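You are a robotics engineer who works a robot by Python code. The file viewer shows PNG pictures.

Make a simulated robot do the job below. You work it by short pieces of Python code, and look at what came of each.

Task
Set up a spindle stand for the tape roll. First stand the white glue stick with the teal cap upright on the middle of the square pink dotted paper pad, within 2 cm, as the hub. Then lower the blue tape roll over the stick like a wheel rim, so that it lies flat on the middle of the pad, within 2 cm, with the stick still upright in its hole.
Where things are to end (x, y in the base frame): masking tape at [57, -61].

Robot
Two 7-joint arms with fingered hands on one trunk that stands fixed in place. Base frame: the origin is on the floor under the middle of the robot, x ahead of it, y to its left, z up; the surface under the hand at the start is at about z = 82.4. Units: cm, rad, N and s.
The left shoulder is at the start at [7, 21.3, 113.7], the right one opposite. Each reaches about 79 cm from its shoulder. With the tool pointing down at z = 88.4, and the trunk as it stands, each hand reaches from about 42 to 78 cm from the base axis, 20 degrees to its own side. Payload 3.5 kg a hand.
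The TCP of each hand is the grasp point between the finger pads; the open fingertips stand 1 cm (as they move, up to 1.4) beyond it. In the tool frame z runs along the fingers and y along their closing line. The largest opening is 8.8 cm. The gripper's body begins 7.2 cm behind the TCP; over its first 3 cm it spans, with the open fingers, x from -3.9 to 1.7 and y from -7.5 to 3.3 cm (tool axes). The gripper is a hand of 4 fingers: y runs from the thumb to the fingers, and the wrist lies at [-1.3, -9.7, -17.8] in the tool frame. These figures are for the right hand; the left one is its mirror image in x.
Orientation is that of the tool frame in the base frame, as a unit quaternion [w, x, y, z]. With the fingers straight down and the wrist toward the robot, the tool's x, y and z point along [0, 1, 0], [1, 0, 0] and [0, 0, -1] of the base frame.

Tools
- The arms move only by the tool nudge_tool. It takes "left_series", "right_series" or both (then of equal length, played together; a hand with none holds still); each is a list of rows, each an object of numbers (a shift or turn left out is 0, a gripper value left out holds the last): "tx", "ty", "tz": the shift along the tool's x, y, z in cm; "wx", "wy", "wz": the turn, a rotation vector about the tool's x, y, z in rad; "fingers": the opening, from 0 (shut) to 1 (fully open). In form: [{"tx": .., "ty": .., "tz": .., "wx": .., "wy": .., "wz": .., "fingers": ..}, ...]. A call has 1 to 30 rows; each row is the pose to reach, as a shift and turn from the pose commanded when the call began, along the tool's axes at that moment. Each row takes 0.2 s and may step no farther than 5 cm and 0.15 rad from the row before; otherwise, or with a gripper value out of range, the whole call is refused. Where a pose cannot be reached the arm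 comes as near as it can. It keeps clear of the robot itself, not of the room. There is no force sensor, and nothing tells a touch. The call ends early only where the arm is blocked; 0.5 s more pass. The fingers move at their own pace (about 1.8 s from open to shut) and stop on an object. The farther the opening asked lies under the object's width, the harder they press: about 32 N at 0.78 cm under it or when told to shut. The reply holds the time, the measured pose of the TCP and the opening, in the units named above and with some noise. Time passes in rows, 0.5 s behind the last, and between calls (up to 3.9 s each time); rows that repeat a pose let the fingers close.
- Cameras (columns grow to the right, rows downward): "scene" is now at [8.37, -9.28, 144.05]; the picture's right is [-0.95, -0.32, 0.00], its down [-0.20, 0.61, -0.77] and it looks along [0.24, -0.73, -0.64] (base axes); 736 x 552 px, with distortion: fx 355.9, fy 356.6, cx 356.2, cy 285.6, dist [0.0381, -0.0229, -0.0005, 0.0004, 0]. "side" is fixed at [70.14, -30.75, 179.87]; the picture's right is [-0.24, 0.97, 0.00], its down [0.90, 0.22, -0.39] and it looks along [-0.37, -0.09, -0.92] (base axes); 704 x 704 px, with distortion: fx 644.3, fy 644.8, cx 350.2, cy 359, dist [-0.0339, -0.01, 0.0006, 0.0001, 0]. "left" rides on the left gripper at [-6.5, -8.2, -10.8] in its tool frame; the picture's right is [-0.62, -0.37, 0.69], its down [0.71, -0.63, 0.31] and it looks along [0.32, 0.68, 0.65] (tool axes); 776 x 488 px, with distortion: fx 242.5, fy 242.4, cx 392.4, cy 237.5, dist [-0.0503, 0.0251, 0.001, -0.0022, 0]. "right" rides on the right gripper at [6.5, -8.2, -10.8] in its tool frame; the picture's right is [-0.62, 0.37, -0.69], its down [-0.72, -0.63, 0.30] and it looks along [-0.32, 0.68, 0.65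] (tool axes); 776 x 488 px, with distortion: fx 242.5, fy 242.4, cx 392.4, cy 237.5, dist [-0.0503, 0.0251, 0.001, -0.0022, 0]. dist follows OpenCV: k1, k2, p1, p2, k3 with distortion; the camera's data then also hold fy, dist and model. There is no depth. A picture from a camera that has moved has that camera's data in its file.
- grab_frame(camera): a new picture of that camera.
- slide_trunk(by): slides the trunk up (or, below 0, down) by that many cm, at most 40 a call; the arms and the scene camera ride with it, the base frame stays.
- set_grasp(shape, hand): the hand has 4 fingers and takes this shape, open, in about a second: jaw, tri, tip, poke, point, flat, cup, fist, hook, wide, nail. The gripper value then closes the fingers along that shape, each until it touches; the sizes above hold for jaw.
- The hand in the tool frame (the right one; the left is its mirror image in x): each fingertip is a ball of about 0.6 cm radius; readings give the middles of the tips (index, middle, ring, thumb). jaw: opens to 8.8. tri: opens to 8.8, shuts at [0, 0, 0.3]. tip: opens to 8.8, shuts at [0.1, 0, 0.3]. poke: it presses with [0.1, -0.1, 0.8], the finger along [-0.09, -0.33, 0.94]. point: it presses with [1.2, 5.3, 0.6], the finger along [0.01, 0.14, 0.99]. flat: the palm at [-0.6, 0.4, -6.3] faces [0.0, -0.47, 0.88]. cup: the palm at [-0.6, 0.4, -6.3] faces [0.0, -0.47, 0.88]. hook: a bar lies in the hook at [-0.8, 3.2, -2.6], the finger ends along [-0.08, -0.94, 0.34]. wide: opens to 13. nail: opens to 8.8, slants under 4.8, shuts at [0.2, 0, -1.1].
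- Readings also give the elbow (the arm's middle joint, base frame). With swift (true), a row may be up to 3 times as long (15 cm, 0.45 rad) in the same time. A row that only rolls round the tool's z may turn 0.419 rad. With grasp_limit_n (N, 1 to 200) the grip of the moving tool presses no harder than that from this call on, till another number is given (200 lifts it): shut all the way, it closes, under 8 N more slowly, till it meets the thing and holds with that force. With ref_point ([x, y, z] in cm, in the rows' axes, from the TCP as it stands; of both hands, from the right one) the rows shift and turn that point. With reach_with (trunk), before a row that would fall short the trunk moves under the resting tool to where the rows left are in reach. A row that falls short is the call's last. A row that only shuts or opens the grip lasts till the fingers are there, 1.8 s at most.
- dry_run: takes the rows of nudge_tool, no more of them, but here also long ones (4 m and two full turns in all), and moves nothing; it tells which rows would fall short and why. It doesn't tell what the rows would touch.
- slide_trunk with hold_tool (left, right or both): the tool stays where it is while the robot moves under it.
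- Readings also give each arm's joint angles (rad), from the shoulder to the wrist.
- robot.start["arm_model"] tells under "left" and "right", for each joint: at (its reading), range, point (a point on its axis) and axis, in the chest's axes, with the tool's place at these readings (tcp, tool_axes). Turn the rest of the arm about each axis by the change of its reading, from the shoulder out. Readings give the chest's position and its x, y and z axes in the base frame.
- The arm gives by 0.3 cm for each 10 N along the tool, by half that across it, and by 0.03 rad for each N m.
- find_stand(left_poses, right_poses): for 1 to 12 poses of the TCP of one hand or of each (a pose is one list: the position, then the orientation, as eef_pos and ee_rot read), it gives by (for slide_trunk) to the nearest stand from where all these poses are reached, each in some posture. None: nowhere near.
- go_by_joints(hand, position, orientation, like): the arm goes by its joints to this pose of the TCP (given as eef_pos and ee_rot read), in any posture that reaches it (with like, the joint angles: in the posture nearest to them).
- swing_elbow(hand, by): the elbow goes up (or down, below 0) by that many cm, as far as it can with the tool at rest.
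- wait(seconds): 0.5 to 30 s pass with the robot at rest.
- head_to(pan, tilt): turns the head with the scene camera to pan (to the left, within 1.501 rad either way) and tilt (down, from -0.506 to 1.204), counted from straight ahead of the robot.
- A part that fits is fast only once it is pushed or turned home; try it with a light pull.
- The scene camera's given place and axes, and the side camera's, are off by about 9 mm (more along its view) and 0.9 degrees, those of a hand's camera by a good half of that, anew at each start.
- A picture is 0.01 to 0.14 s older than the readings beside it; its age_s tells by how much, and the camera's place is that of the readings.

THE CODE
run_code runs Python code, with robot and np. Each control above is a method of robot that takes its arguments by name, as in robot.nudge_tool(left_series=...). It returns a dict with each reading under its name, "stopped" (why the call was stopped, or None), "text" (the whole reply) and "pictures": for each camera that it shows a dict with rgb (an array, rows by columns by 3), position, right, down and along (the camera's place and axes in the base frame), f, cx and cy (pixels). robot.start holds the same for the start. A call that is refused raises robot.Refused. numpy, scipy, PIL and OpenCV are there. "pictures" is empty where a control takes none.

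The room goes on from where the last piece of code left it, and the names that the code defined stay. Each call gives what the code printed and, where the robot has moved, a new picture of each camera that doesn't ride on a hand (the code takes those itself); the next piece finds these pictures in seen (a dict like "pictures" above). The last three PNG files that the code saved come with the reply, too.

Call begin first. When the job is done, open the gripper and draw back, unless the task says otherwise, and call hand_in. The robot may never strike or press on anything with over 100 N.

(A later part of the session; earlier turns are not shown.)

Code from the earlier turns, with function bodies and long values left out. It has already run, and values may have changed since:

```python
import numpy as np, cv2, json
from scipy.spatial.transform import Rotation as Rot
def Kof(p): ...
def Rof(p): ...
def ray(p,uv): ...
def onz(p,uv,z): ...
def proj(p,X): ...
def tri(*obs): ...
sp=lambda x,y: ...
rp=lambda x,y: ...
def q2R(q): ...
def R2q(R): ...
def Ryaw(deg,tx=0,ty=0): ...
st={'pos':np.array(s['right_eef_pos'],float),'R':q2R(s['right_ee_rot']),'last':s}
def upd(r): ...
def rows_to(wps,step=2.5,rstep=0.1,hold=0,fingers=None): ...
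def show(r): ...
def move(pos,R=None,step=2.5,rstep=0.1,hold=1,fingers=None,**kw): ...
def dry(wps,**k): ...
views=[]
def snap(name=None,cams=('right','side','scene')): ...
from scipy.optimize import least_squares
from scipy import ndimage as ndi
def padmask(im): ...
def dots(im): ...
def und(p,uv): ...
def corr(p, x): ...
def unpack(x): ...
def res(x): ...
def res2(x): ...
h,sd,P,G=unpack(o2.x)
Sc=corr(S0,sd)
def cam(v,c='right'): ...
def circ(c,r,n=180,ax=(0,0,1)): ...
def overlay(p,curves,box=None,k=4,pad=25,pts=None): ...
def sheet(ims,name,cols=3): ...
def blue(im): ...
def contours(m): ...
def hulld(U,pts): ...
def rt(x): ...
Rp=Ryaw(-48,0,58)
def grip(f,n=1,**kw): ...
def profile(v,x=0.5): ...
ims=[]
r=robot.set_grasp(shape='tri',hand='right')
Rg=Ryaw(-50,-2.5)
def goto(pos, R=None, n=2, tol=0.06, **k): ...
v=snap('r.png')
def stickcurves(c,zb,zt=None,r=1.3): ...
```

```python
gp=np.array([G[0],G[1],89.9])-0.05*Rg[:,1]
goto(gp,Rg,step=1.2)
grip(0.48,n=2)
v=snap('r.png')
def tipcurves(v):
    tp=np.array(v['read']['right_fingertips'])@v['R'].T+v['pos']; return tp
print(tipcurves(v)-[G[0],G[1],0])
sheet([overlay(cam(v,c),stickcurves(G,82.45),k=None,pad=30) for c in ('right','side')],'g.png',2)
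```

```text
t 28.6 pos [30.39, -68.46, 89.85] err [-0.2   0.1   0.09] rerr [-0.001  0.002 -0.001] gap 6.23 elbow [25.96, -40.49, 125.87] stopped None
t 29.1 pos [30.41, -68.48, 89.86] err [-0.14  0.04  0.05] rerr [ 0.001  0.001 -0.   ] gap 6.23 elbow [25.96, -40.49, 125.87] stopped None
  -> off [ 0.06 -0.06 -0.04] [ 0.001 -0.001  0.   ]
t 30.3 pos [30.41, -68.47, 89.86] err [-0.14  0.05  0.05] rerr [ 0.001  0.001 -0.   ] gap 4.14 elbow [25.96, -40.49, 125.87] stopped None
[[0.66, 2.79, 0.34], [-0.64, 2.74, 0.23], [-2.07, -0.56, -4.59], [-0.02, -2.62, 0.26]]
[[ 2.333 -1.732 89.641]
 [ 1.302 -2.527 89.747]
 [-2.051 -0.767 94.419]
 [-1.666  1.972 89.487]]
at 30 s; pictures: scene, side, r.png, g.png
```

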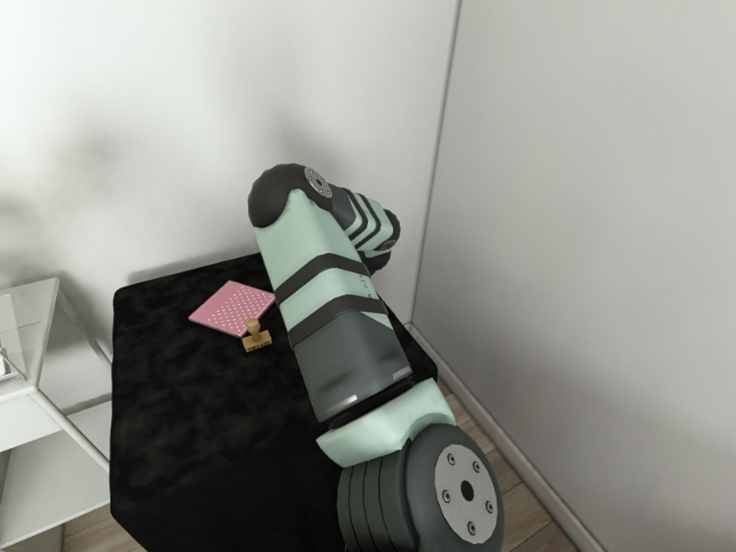

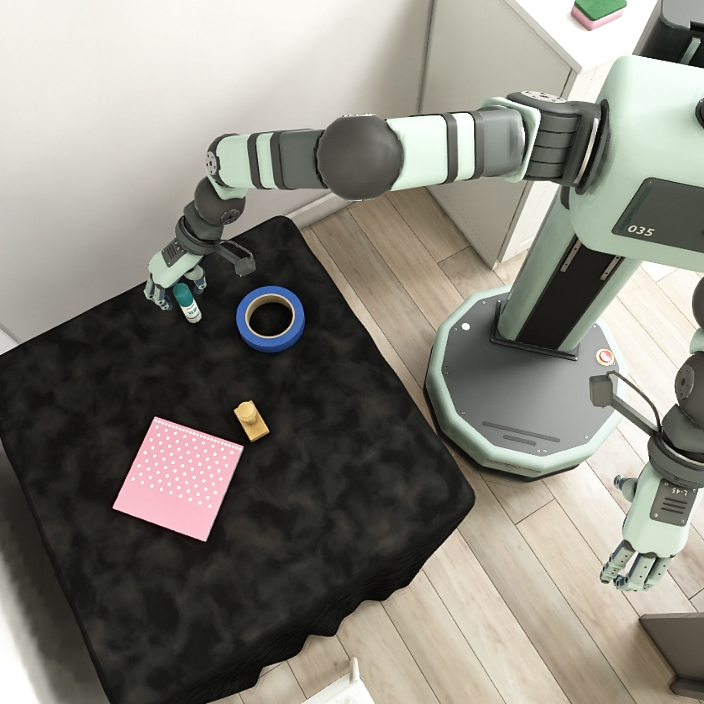

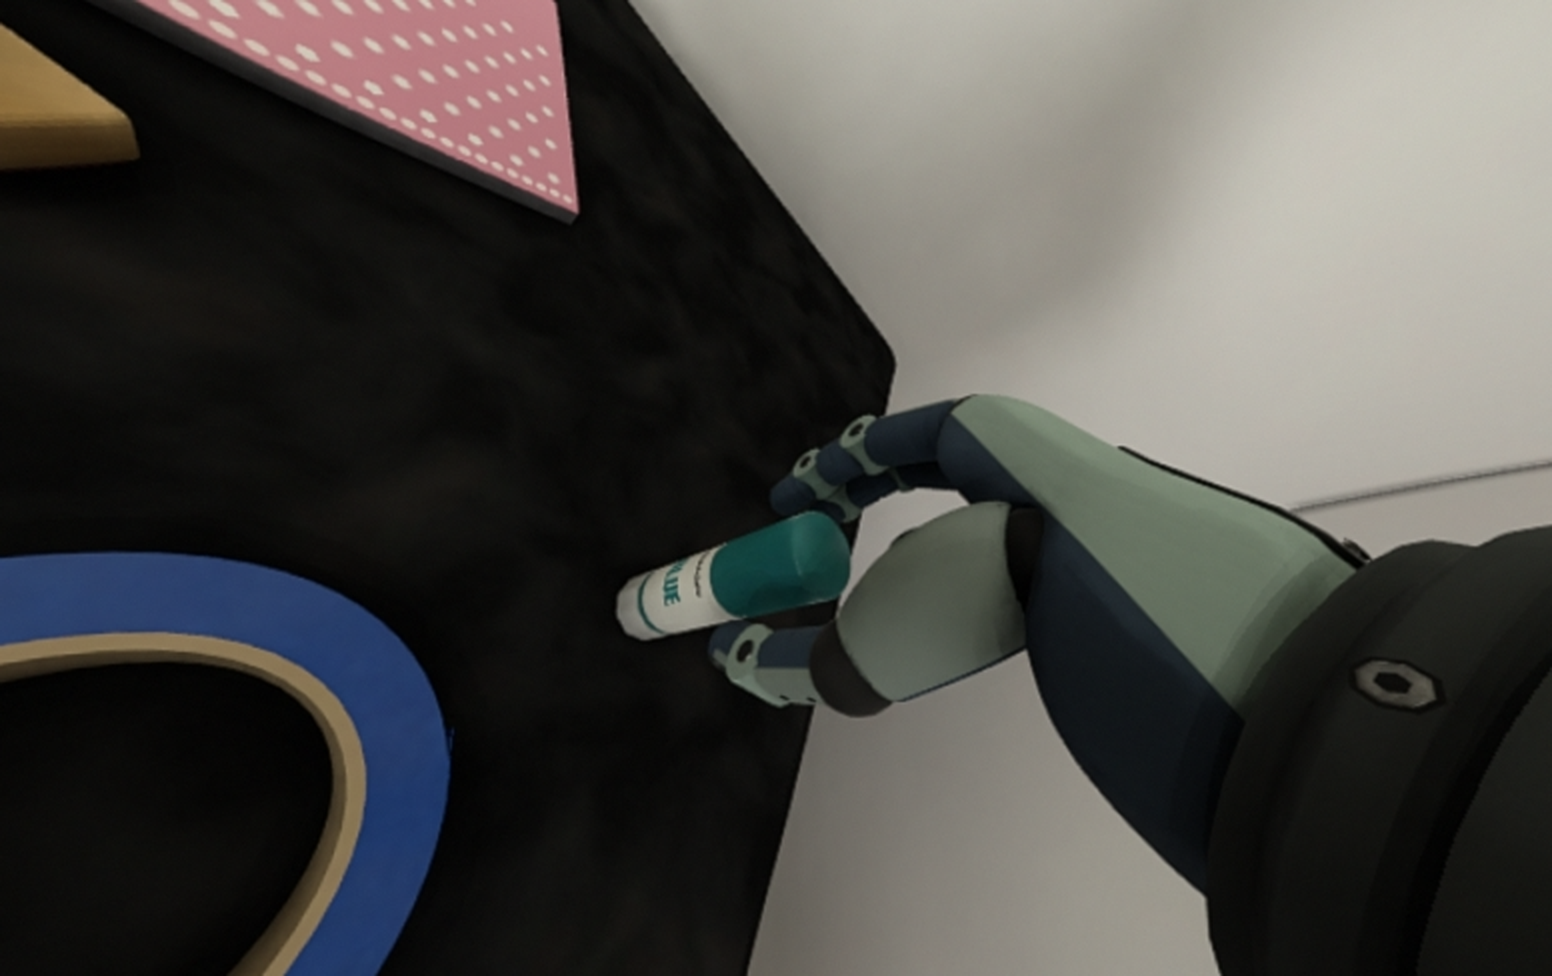

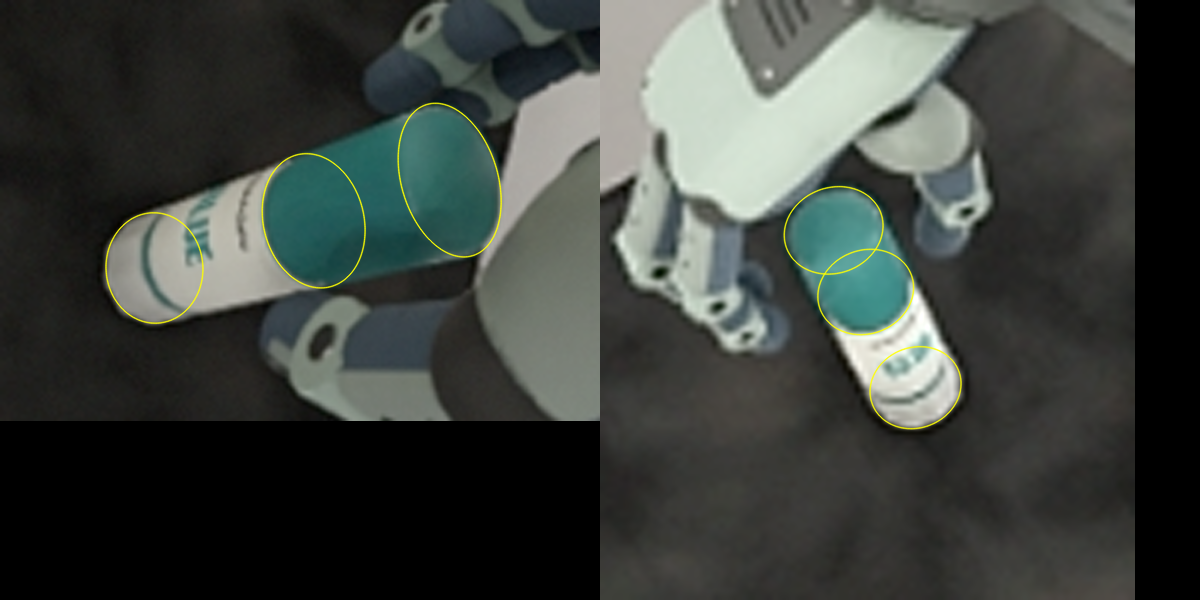

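```python
gp=np.array([G[0],G[1],89.9])-0.14*Rg[:,1]
goto(gp,Rg,n=1)
grip(0.0,n=6,grasp_limit_n=6)
v=snap('r.png'); print(tipcurves(v)-[G[0],G[1],0])
sheet([overlay(cam(v,c),stickcurves(G,82.45),k=None,pad=30) for c in ('right','side')],'g.png',2)
```

```text
t 30.9 pos [30.27, -68.37, 89.96] err [-0.17  0.03  0.12] rerr [-0.006 -0.003  0.   ] gap 4.19 elbow [25.85, -40.14, 125.96] stopped None
  -> off [-0.02 -0.02  0.07] [-0.006 -0.003  0.   ]
t 33.1 pos [30.23, -68.32, 89.92] err [-0.21  0.08  0.08] rerr [-0.006 -0.003  0.   ] gap 1.92 elbow [25.9, -40.64, 126.13] stopped None
[[0.75, 1.39, 0.32], [-0.68, 1.24, 0.31], [-2.12, -0.62, -5.12], [0.04, -1.95, 0.17]]
[[ 1.323 -0.455 89.67 ]
 [ 0.131 -1.259 89.674]
 [-2.337 -0.548 95.005]
 [-1.371  1.649 89.652]]
at 33 s; pictures: scene, side, r.png, g.png
```

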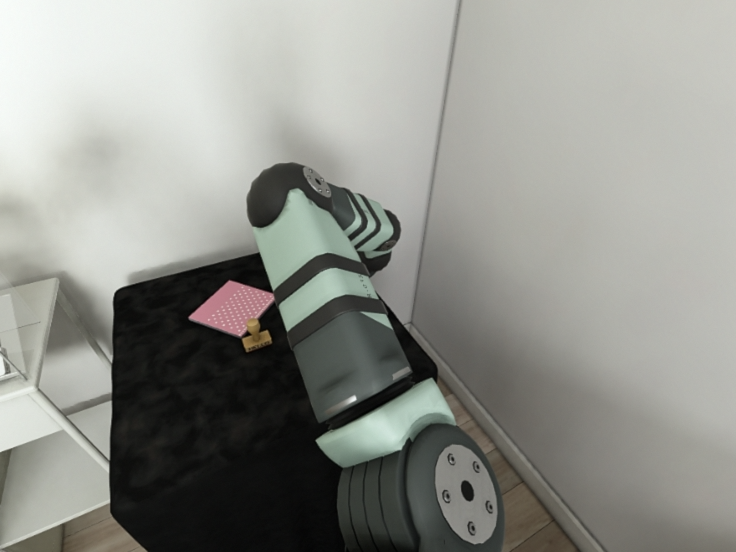

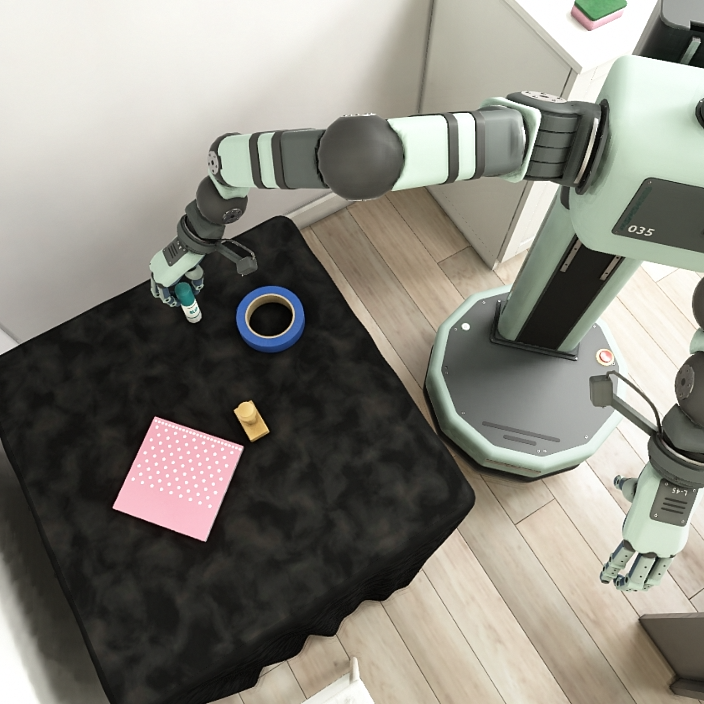

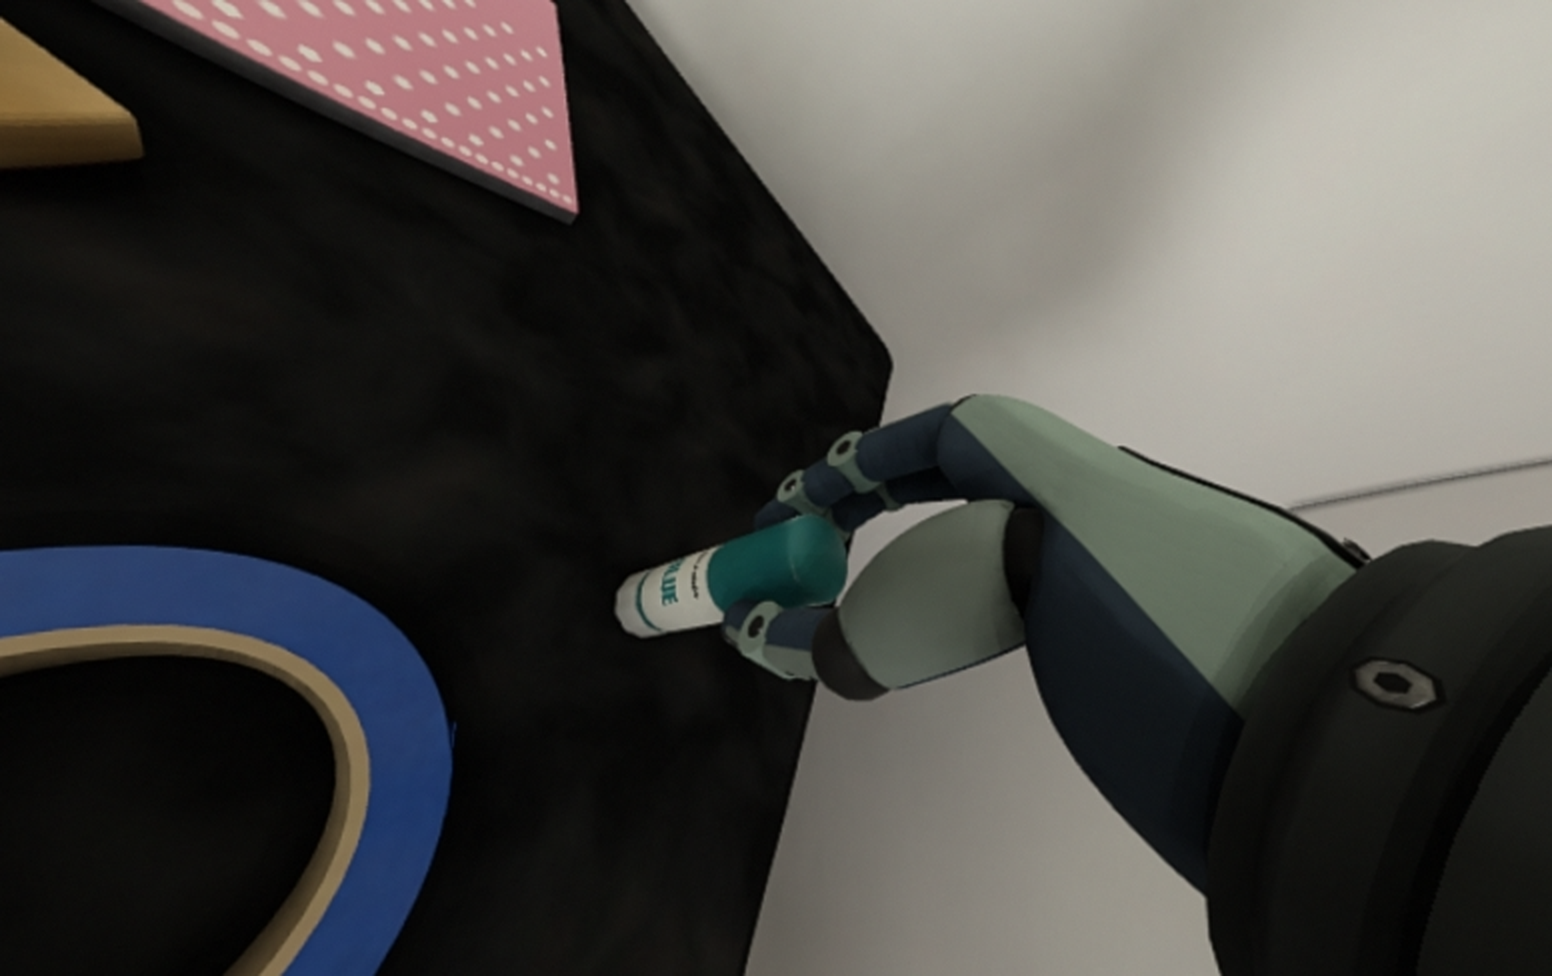

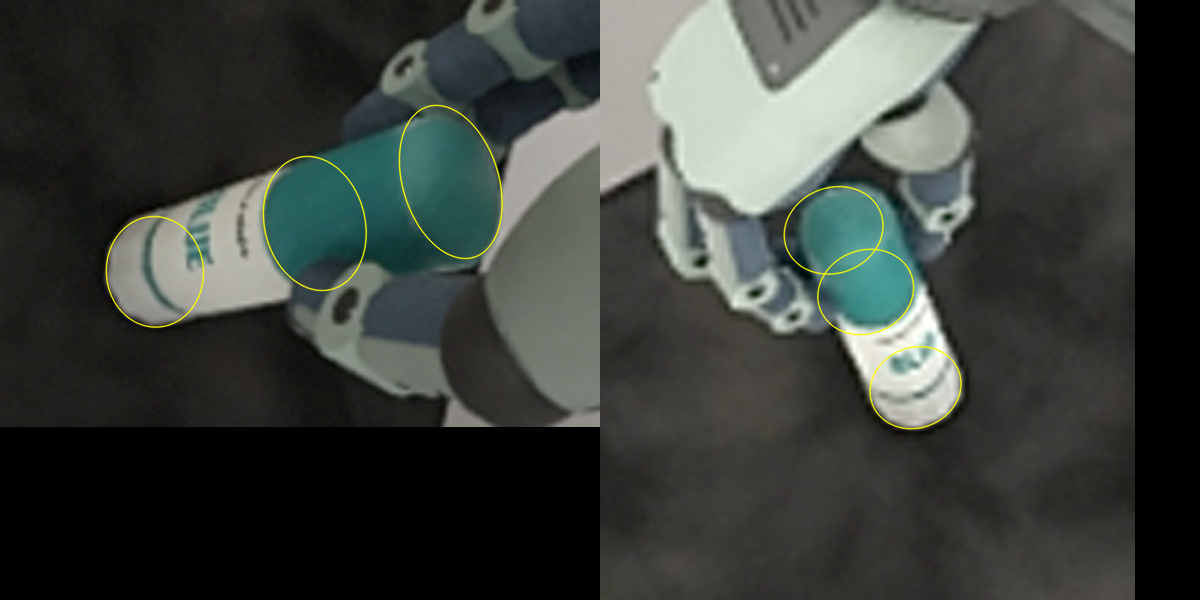

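```python
vg=v
move(st['pos']+[0,0,1.5],step=0.5)
move(st['pos']+[0,0,9.5],step=1.5)
v=snap('r.png'); vl=v; print(v['read']['right_fingertips'])
Bt=vg['R'].T@(np.array([G[0],G[1],82.45])-vg['pos']); Tt=vg['R'].T@(np.array([G[0],G[1],91.85])-0.5*Rg[:,1]-vg['pos']); print(Bt,Tt)
def held(v,Bt,Tt,r=1.3):
    B=v['R']@Bt+v['pos'];T_=v['R']@Tt+v['pos'];a=(T_-B)/np.linalg.norm(T_-B)
    return [circ(B,r,ax=a),circ(T_,r,ax=a),circ(T_-3.5*a,r,ax=a)]
sheet([overlay(cam(v,c),held(v,Bt,Tt),k=None,pad=20) for c in ('right','side')],'g.png',2)
```

```text
t 34.1 pos [30.16, -68.4, 91.48] err [-0.28 -0.    0.14] rerr [-0.006 -0.003  0.   ] gap 1.79 elbow [25.82, -39.76, 127.02] stopped None
t 36.2 pos [30.41, -68.37, 100.95] err [-0.03  0.03  0.11] rerr [-0.004 -0.002  0.   ] gap 1.32 elbow [24.46, -37.05, 131.91] stopped None
[[0.64, 0.92, 0.22], [-0.71, 0.93, 0.27], [-2.17, -0.63, -5.11], [0.01, -1.18, 0.17]]
[ 0.04  -0.172  7.471] [ 0.027 -0.197 -1.921]
at 36 s; pictures: scene, side, r.png, g.png
```

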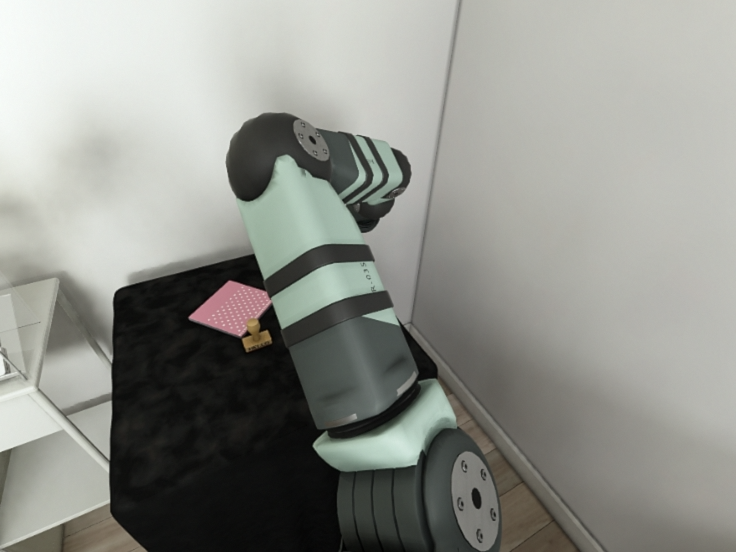

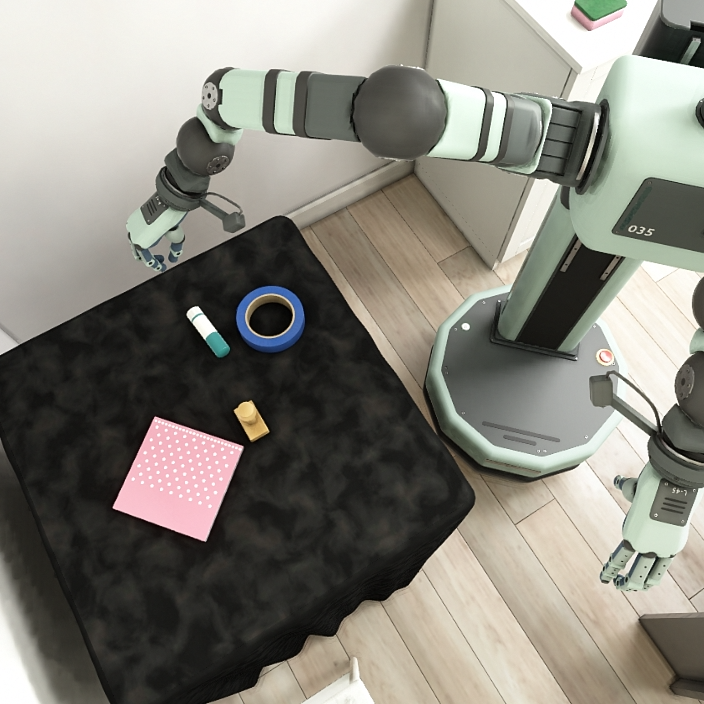

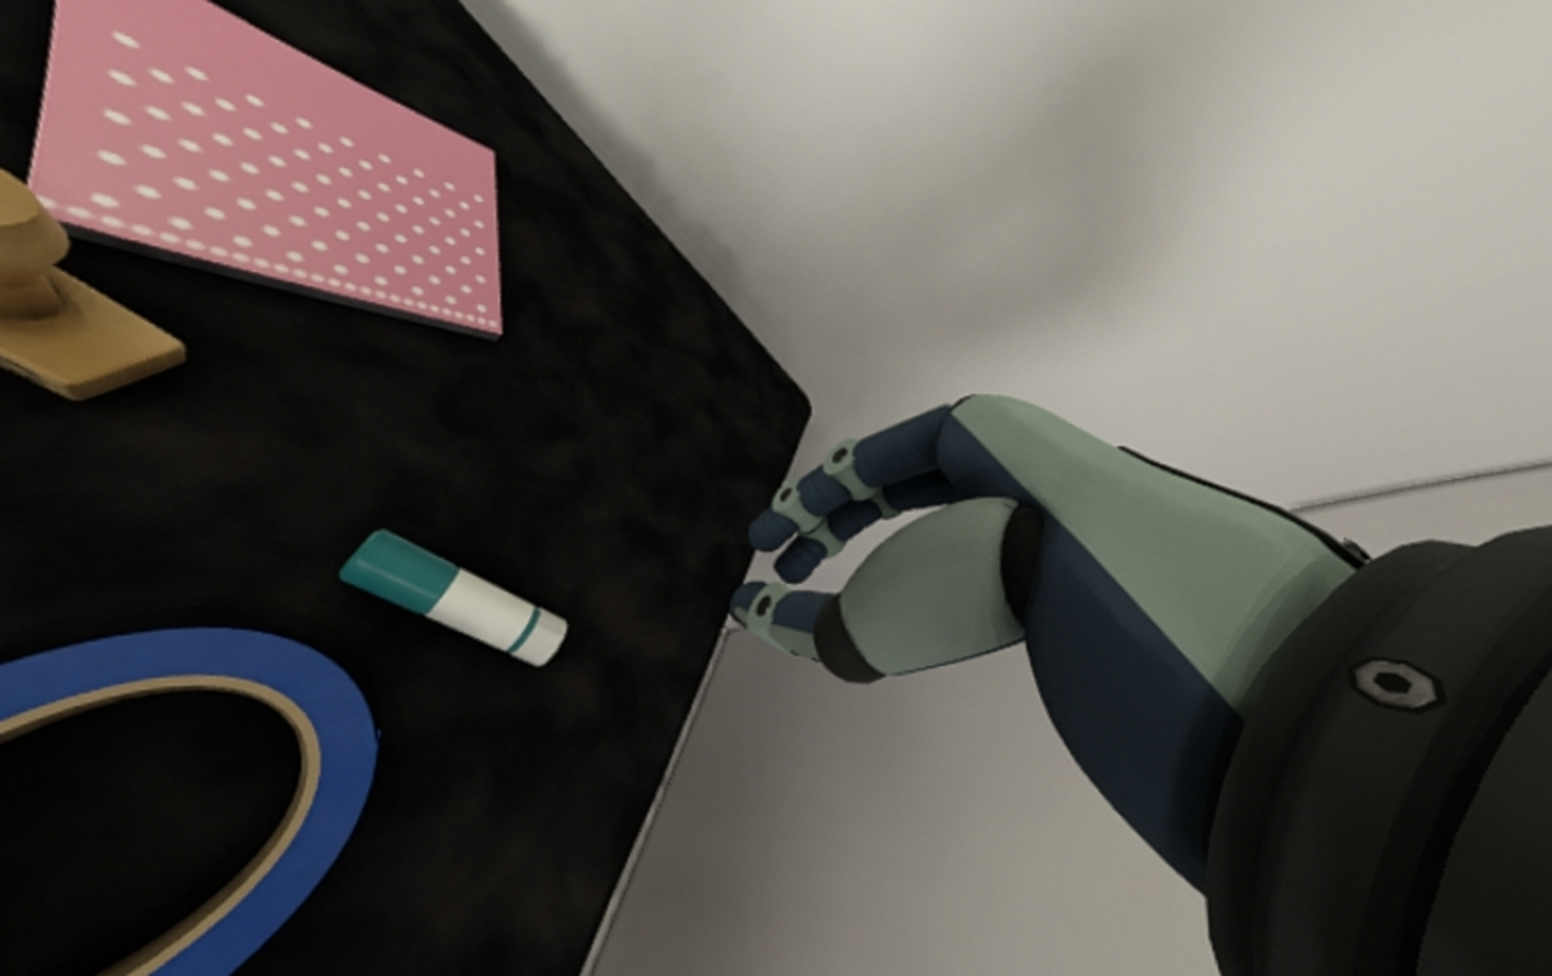

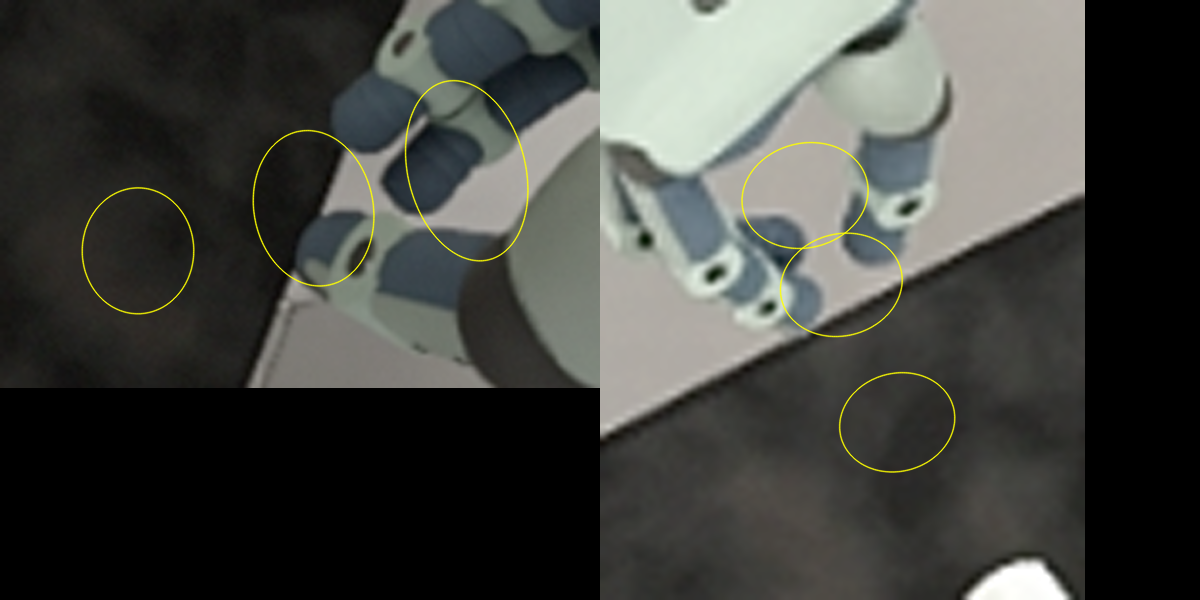

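```python
r=robot.wait(seconds=2); upd(r); show(r); print(r['right_fingertips'])
v=snap()
def ball(p,c,r=0.6):
    d=np.array(c)-p['position']; return circ(c,r,ax=d)
ims=[]
for vv in (views[-4],vg):
    for c in ('right','side'):
        p=cam(vv,c); tp=tipcurves(vv)
        box=[295,225,445,355] if c=='right' else [150,260,225,325]
        ims.append(overlay(p,[ball(p,t) for t in tp[[0,1,3]]],box=box,k=5 if c=='right' else 10))
sheet(ims,'a.png',2)
print(views[-4]['read']['right_fingertips'])
ims=[overlay(cam(v,'right'),[],box=[150,240,310,360],k=5),overlay(cam(v,'side'),[],box=[170,295,250,370],k=8)]
sheet(ims,'b.png',2)
```

```text
t 38.5 pos [30.39, -68.35, 100.95] err [-0.05  0.05  0.11] rerr [-0.004 -0.002  0.   ] gap 0.0 elbow [24.46, -37.05, 131.91] stopped None
[[0.82, 0.13, 0.28], [-0.76, 0.08, 0.24], [-2.12, -0.35, -5.49], [0.03, -0.38, 0.2]]
[[0.66, 2.79, 0.34], [-0.64, 2.74, 0.23], [-2.07, -0.56, -4.59], [-0.02, -2.62, 0.26]]
at 38 s; pictures: scene, side, a.png, b.png
```

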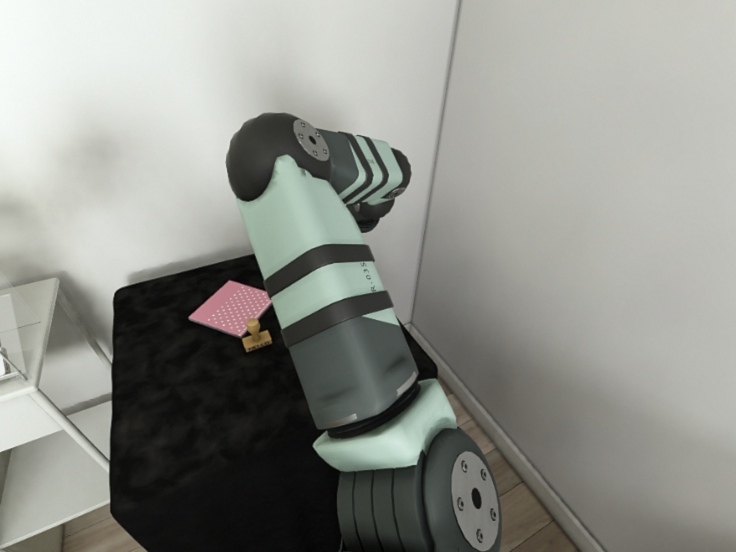

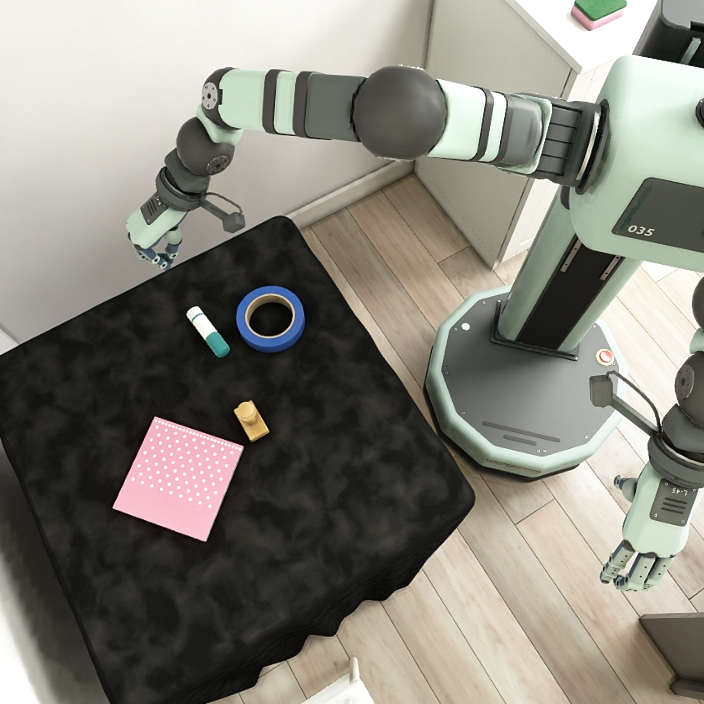

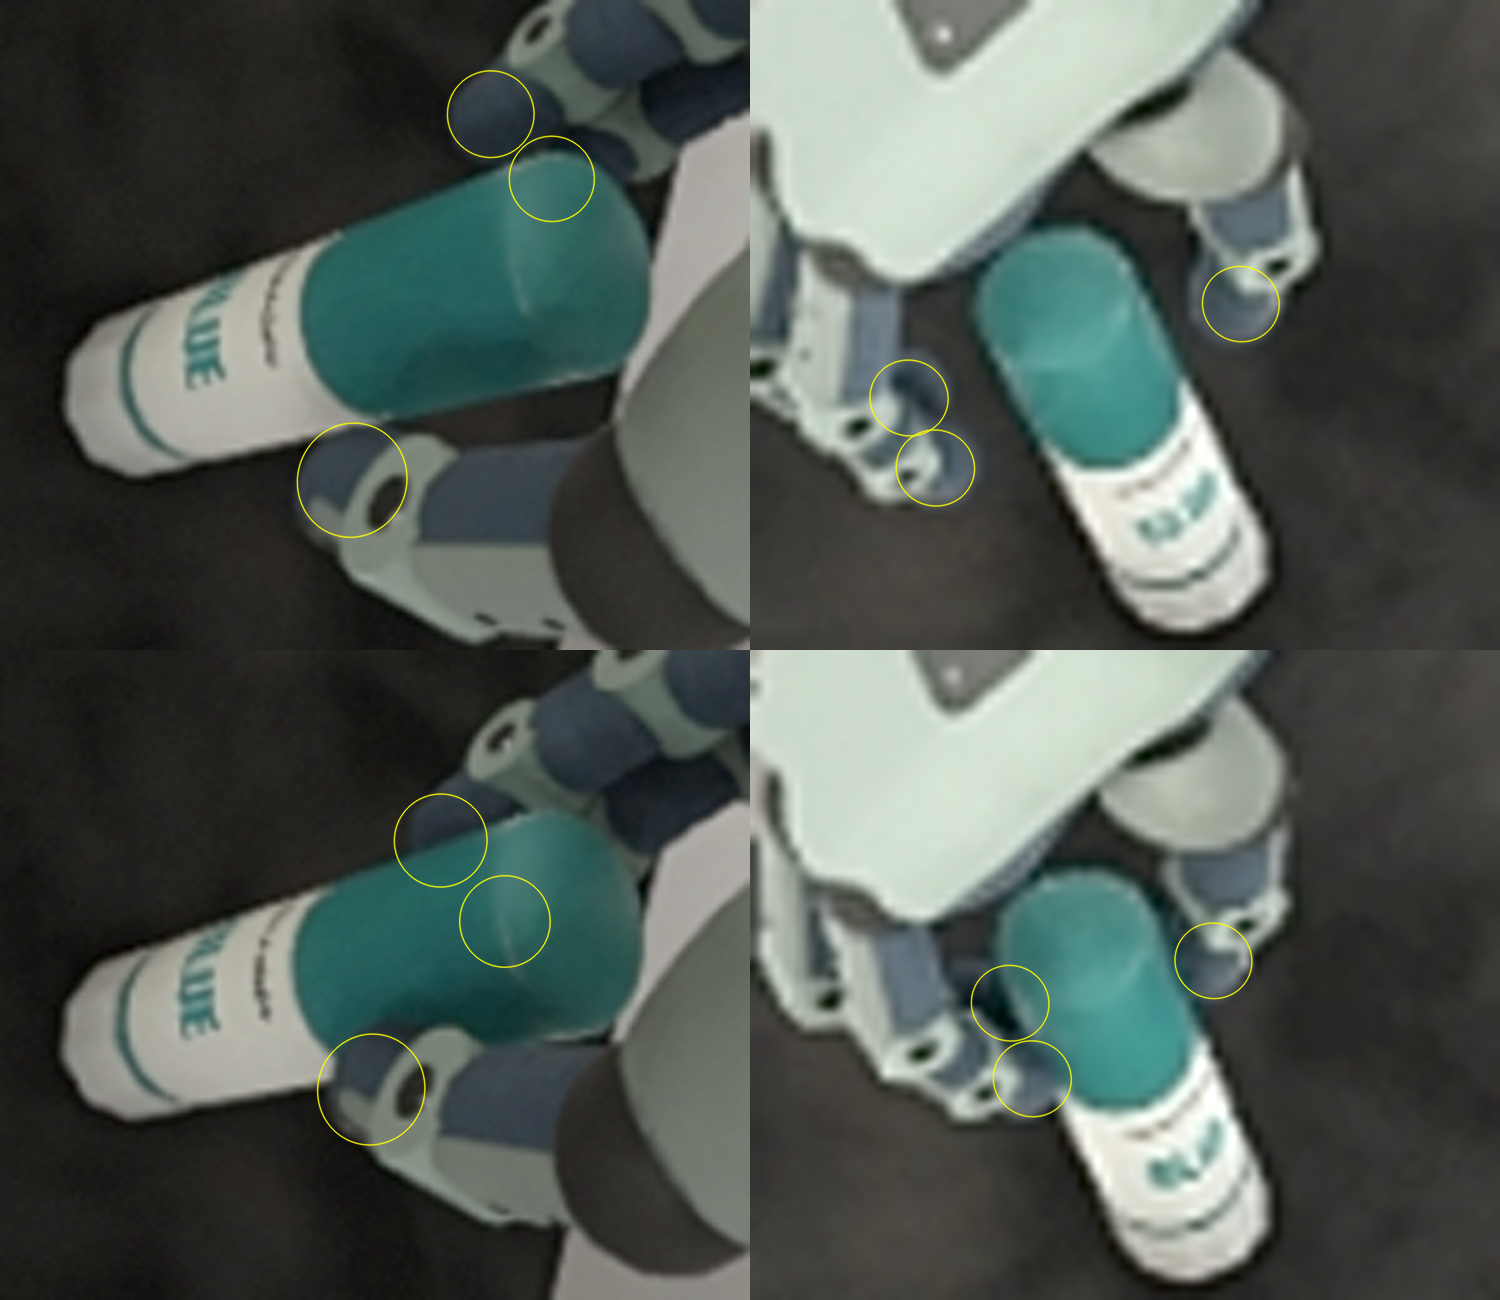

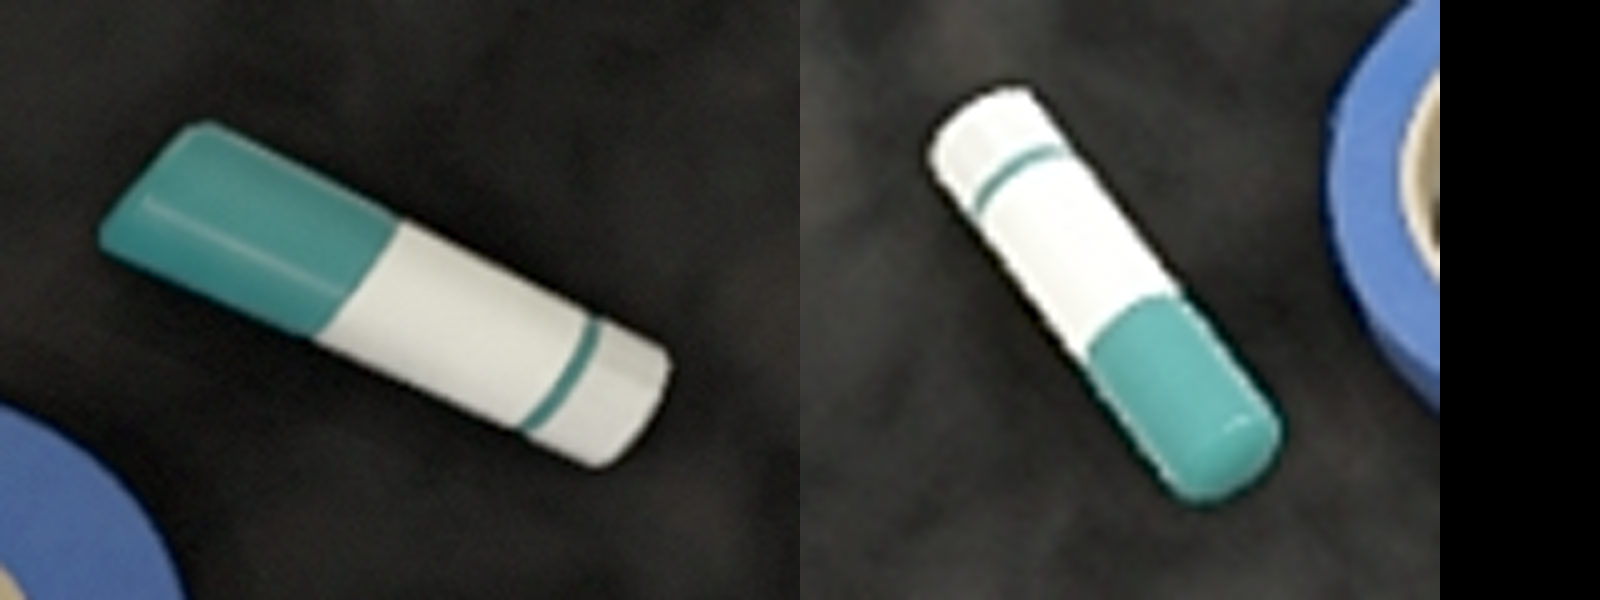

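```python
grip(0.5,n=3,grasp_limit_n=200)
def stickmask(p,near,rad=None):
    im=p['rgb'].astype(float); 
    teal=(im[...,1]>im[...,0]*1.35)&(im[...,1]>45)&(im[...,1]>im[...,2]*0.9)
    white=(im.min(2)>80)&(im.max(2)-im.min(2)<0.22*im.max(2))
    m=ndi.binary_closing(teal|white,iterations=1)
    hull=cv2.convexHull(proj(p,np.vstack(near)).astype(np.float32)); roi=np.zeros(m.shape,np.uint8); cv2.fillConvexPoly(roi,np.round(hull).astype(np.int32),1)
    m&=ndi.binary_dilation(roi,iterations=rad or 8)
    lab,n=ndi.label(m); sz=ndi.sum(m,lab,range(1,n+1)); return ndi.binary_fill_holes(lab==(1+np.argmax(sz)))
def cyl(B,T_,r=1.3,n=48):
    a=(T_-B)/np.linalg.norm(T_-B); return [circ(B,r,n,ax=a),circ(T_,r,n,ax=a)]
b0=onz(Sc,(192.5,311.5),83.75); t0=onz(Sc,(223,351.5),83.75); print(b0,t0,np.linalg.norm(b0-t0))
ax=(t0-b0)/np.linalg.norm(t0-b0); yawS=np.degrees(np.arctan2(ax[1],ax[0]))-90; print(yawS)
v1=snap()
goto(b0+ax*7+[0,0,9],Ryaw(yawS,-2.5),n=1); v2=snap('r.png')
obs=[(cam(v1,'side'),),(cam(v1),),(cam(v2),)]
obs=[(p,contours(stickmask(p,cyl(b0,t0)))[0]) for p, in obs]
def lie(x): 
    a=np.array([np.cos(x[3]),np.sin(x[3]),0]); c=np.array(x[:3]); return c-a*x[4]/2,c+a*x[4]/2
def rs(x): return np.concatenate([hulld(proj(p,np.vstack(cyl(*lie(x),x[5]))),c) for p,c in obs])
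os_=least_squares(rs,np.r_[(b0+t0)/2,np.radians(yawS+90),9.4,1.3],loss='soft_l1',f_scale=0.5,diff_step=1e-4); print(os_.x,np.std(os_.fun)); B1,T1=lie(os_.x); print(B1,T1)
sheet([overlay(p,cyl(B1,T1,os_.x[5]),k=None,pad=10) for p,c in obs],'g.png',3)
def Rside(phi,a=0):
    f=np.radians(phi); z=np.array([np.cos(f),np.sin(f),0]);x=np.array([0,0,1.]); R=np.c_[x,np.cross(z,x),z]
    return R@Rot.from_euler('y',-a,degrees=True).as_matrix()
PC=np.mean(list(P.values()),0)
for phi in (-40,-50,-60):
    print(phi); dry([([40,-63,97],Ryaw(yawS,-2.5)),([56,-60.5,97],Ryaw(yawS,-2.5)),([PC[0],PC[1],97],Rside(phi)),([PC[0],PC[1],90.5],Rside(phi))])
```

```text
t 40.0 pos [30.39, -68.35, 100.95] err [-0.05  0.05  0.11] rerr [-0.004 -0.002  0.   ] gap 4.31 elbow [24.46, -37.05, 131.91] stopped None
[[0.78, 2.85, 0.44], [-0.71, 2.83, 0.33], [-2.13, -0.57, -4.6], [0.02, -2.89, 0.3]]
[ 30.214 -68.401  83.75 ] [ 35.929 -61.119  83.75 ] 9.256528368154576
-38.12324871945924
t 41.6 pos [34.22, -62.87, 92.83] err [-0.36  0.07  0.19] rerr [-0.005 -0.001 -0.003] gap 4.31 elbow [27.47, -36.82, 128.29] stopped None
  -> off [-0.32  0.02  0.08] [-0.001  0.001 -0.003]
[ 32.946 -64.726  83.689   0.898   9.618   1.237] 2.4205964319018674
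[ 29.951 -68.488  83.689] [ 35.942 -60.963  83.689]
-40
every row is in reach
right fingertips at the last pose, as now bent (base frame): [[55.4, -63.9, 91.4], [55.3, -63.8, 89.9], [53.7, -58.1, 88.5], [59.0, -59.4, 90.6]]
-50
every row is in reach
right fingertips at the last pose, as now bent (base frame): [[55.0, -63.6, 91.4], [54.9, -63.5, 89.9], [54.4, -57.6, 88.5], [59.3, -59.8, 90.6]]
-60
every row is in reach
right fingertips at the last pose, as now bent (base frame): [[54.6, -63.2, 91.4], [54.6, -63.1, 89.9], [55.1, -57.2, 88.5], [59.5, -60.3, 90.6]]
at 42 s; pictures: scene, side, r.png, g.png
```

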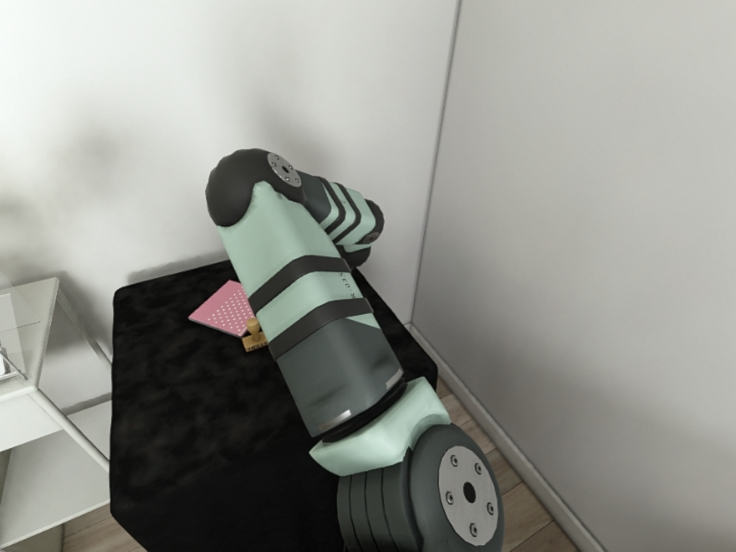

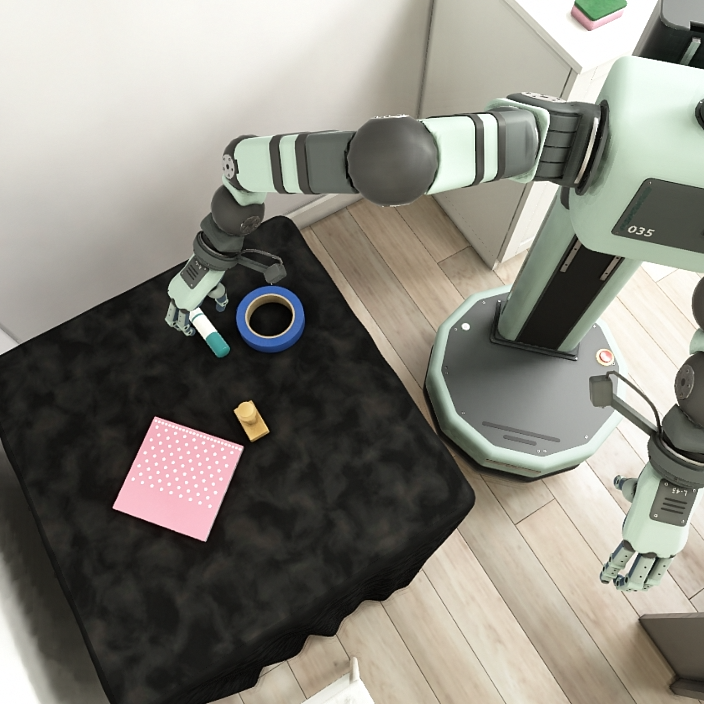

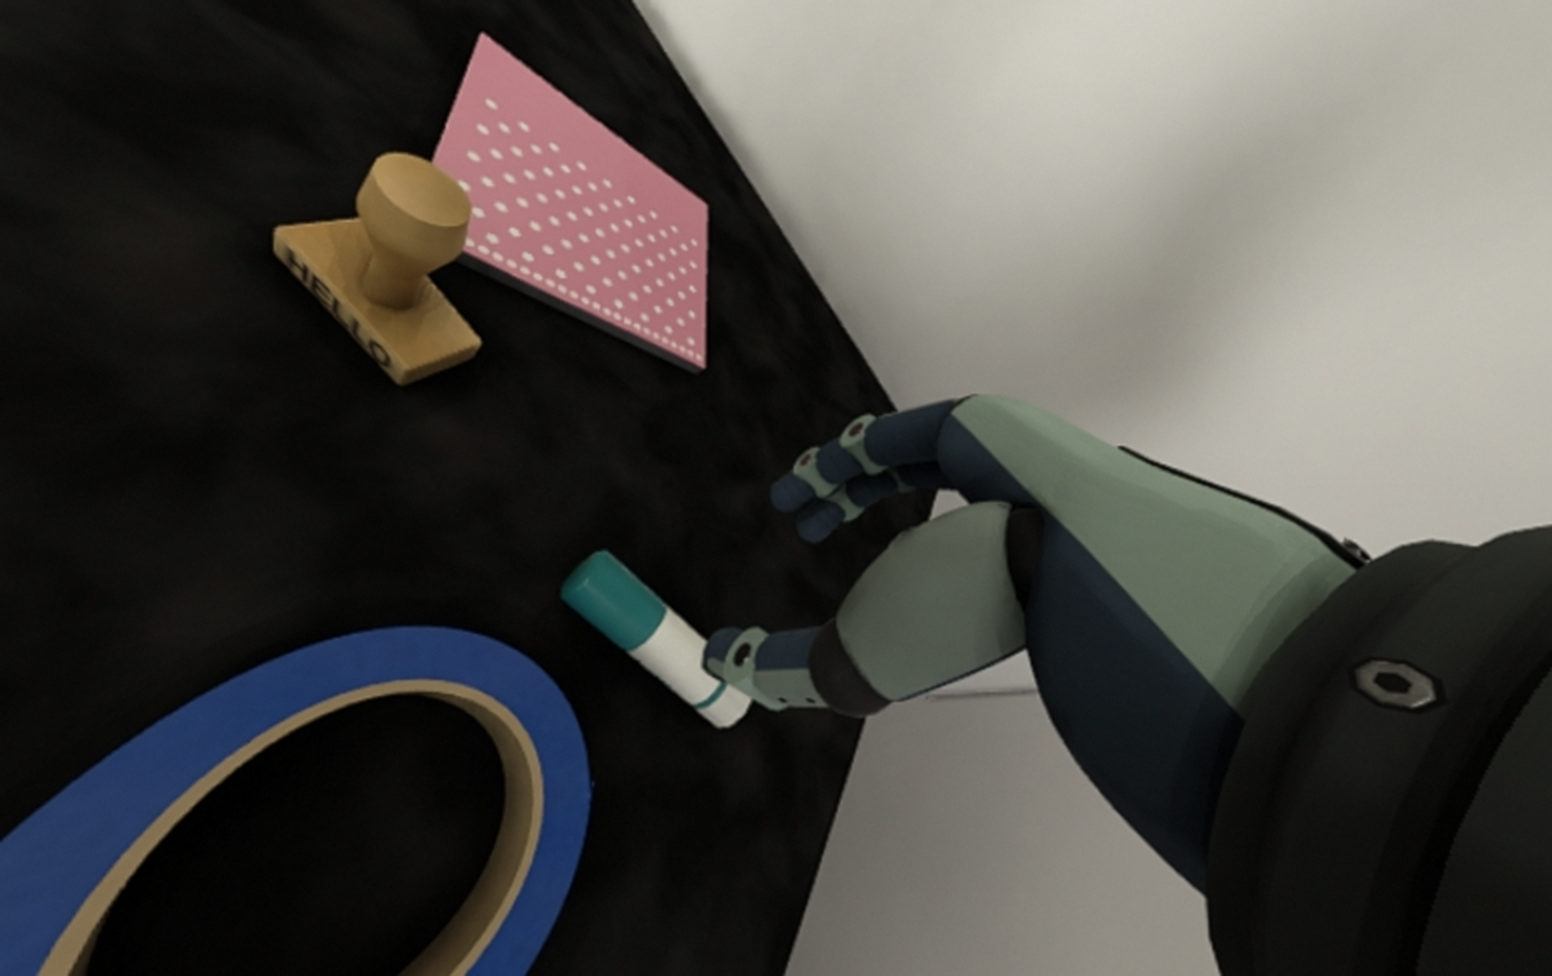

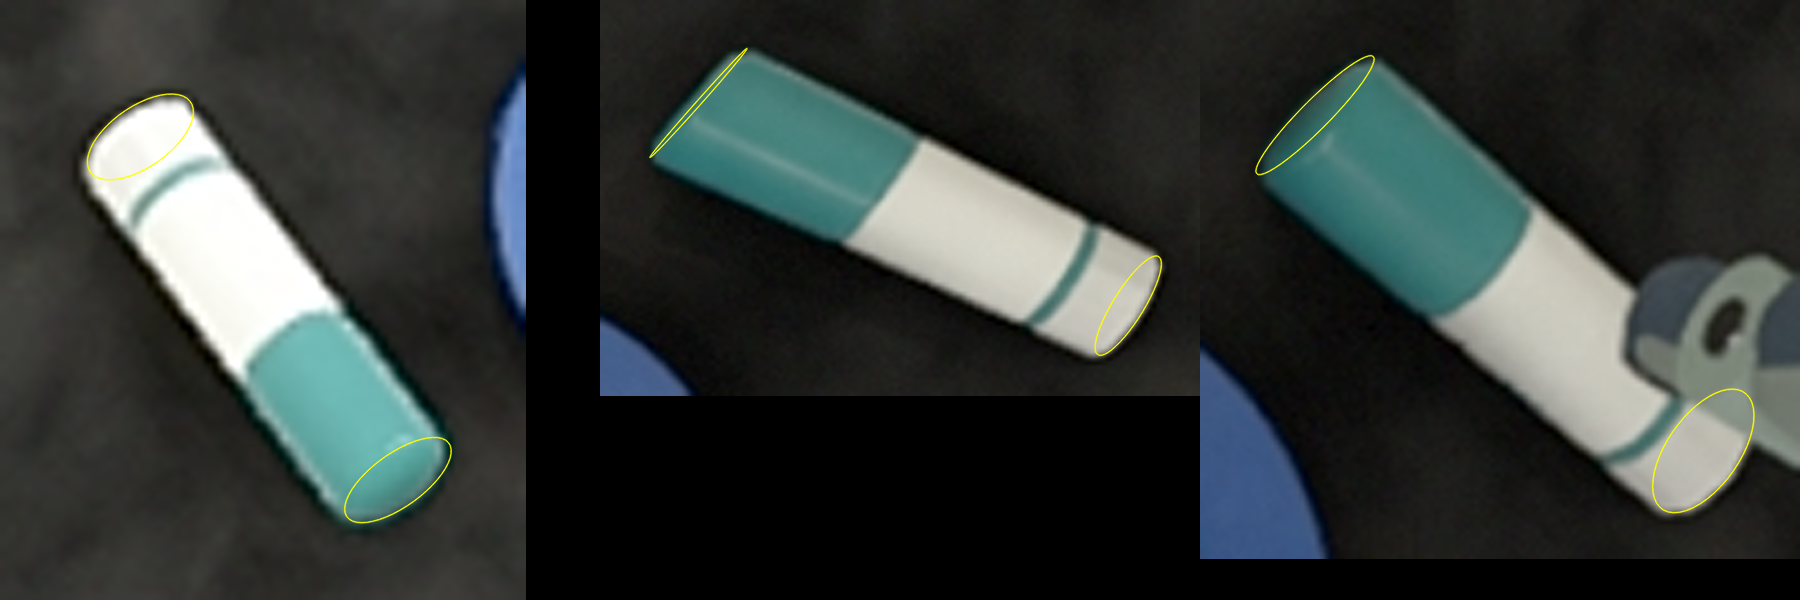

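```python
ax=(T1-B1)/np.linalg.norm(T1-B1); yawS=np.degrees(np.arctan2(ax[1],ax[0]))-90
Rg=Ryaw(yawS,0); gp=B1+ax*7.0+0.1*Rg[:,1]
grip(0.39,n=2)
goto([gp[0],gp[1],87.0],Rg,n=2,step=1.5)
v=snap(); ims=[overlay(cam(v,c),cyl(B1,T1,1.27)+[ball(cam(v,c),t) for t in tipcurves(v)[[0,1,3]]],k=None,pad=15) for c in ('right','side')]
print((tipcurves(v)-B1)@Rg)
sheet(ims,'g.png',2)
```

```text
t 42.7 pos [34.37, -62.84, 92.74] err [-0.21  0.1   0.1 ] rerr [-0.005 -0.001 -0.003] gap 3.41 elbow [27.47, -36.82, 128.29] stopped None
[[0.69, 2.35, 0.31], [-0.7, 2.23, 0.41], [-2.13, -0.57, -4.6], [-0.02, -2.33, 0.14]]
t 44.1 pos [34.46, -63.1, 87.06] err [-0.14  0.08  0.16] rerr [-0.003 -0.     0.001] gap 3.51 elbow [27.95, -38.71, 125.15] stopped None
t 44.6 pos [34.35, -63.16, 87.06] err [-0.18 -0.01  0.22] rerr [ 0.001 -0.     0.005] gap 3.51 elbow [27.66, -38.82, 124.96] stopped None
  -> off [-0.04 -0.09  0.06] [ 0.004 -0.     0.004]
[[ 7.609  2.469 -3.057]
 [ 6.218  2.355 -2.953]
 [ 4.76  -0.426 -7.965]
 [ 6.88  -2.207 -3.238]]
at 45 s; pictures: scene, side, g.png
```

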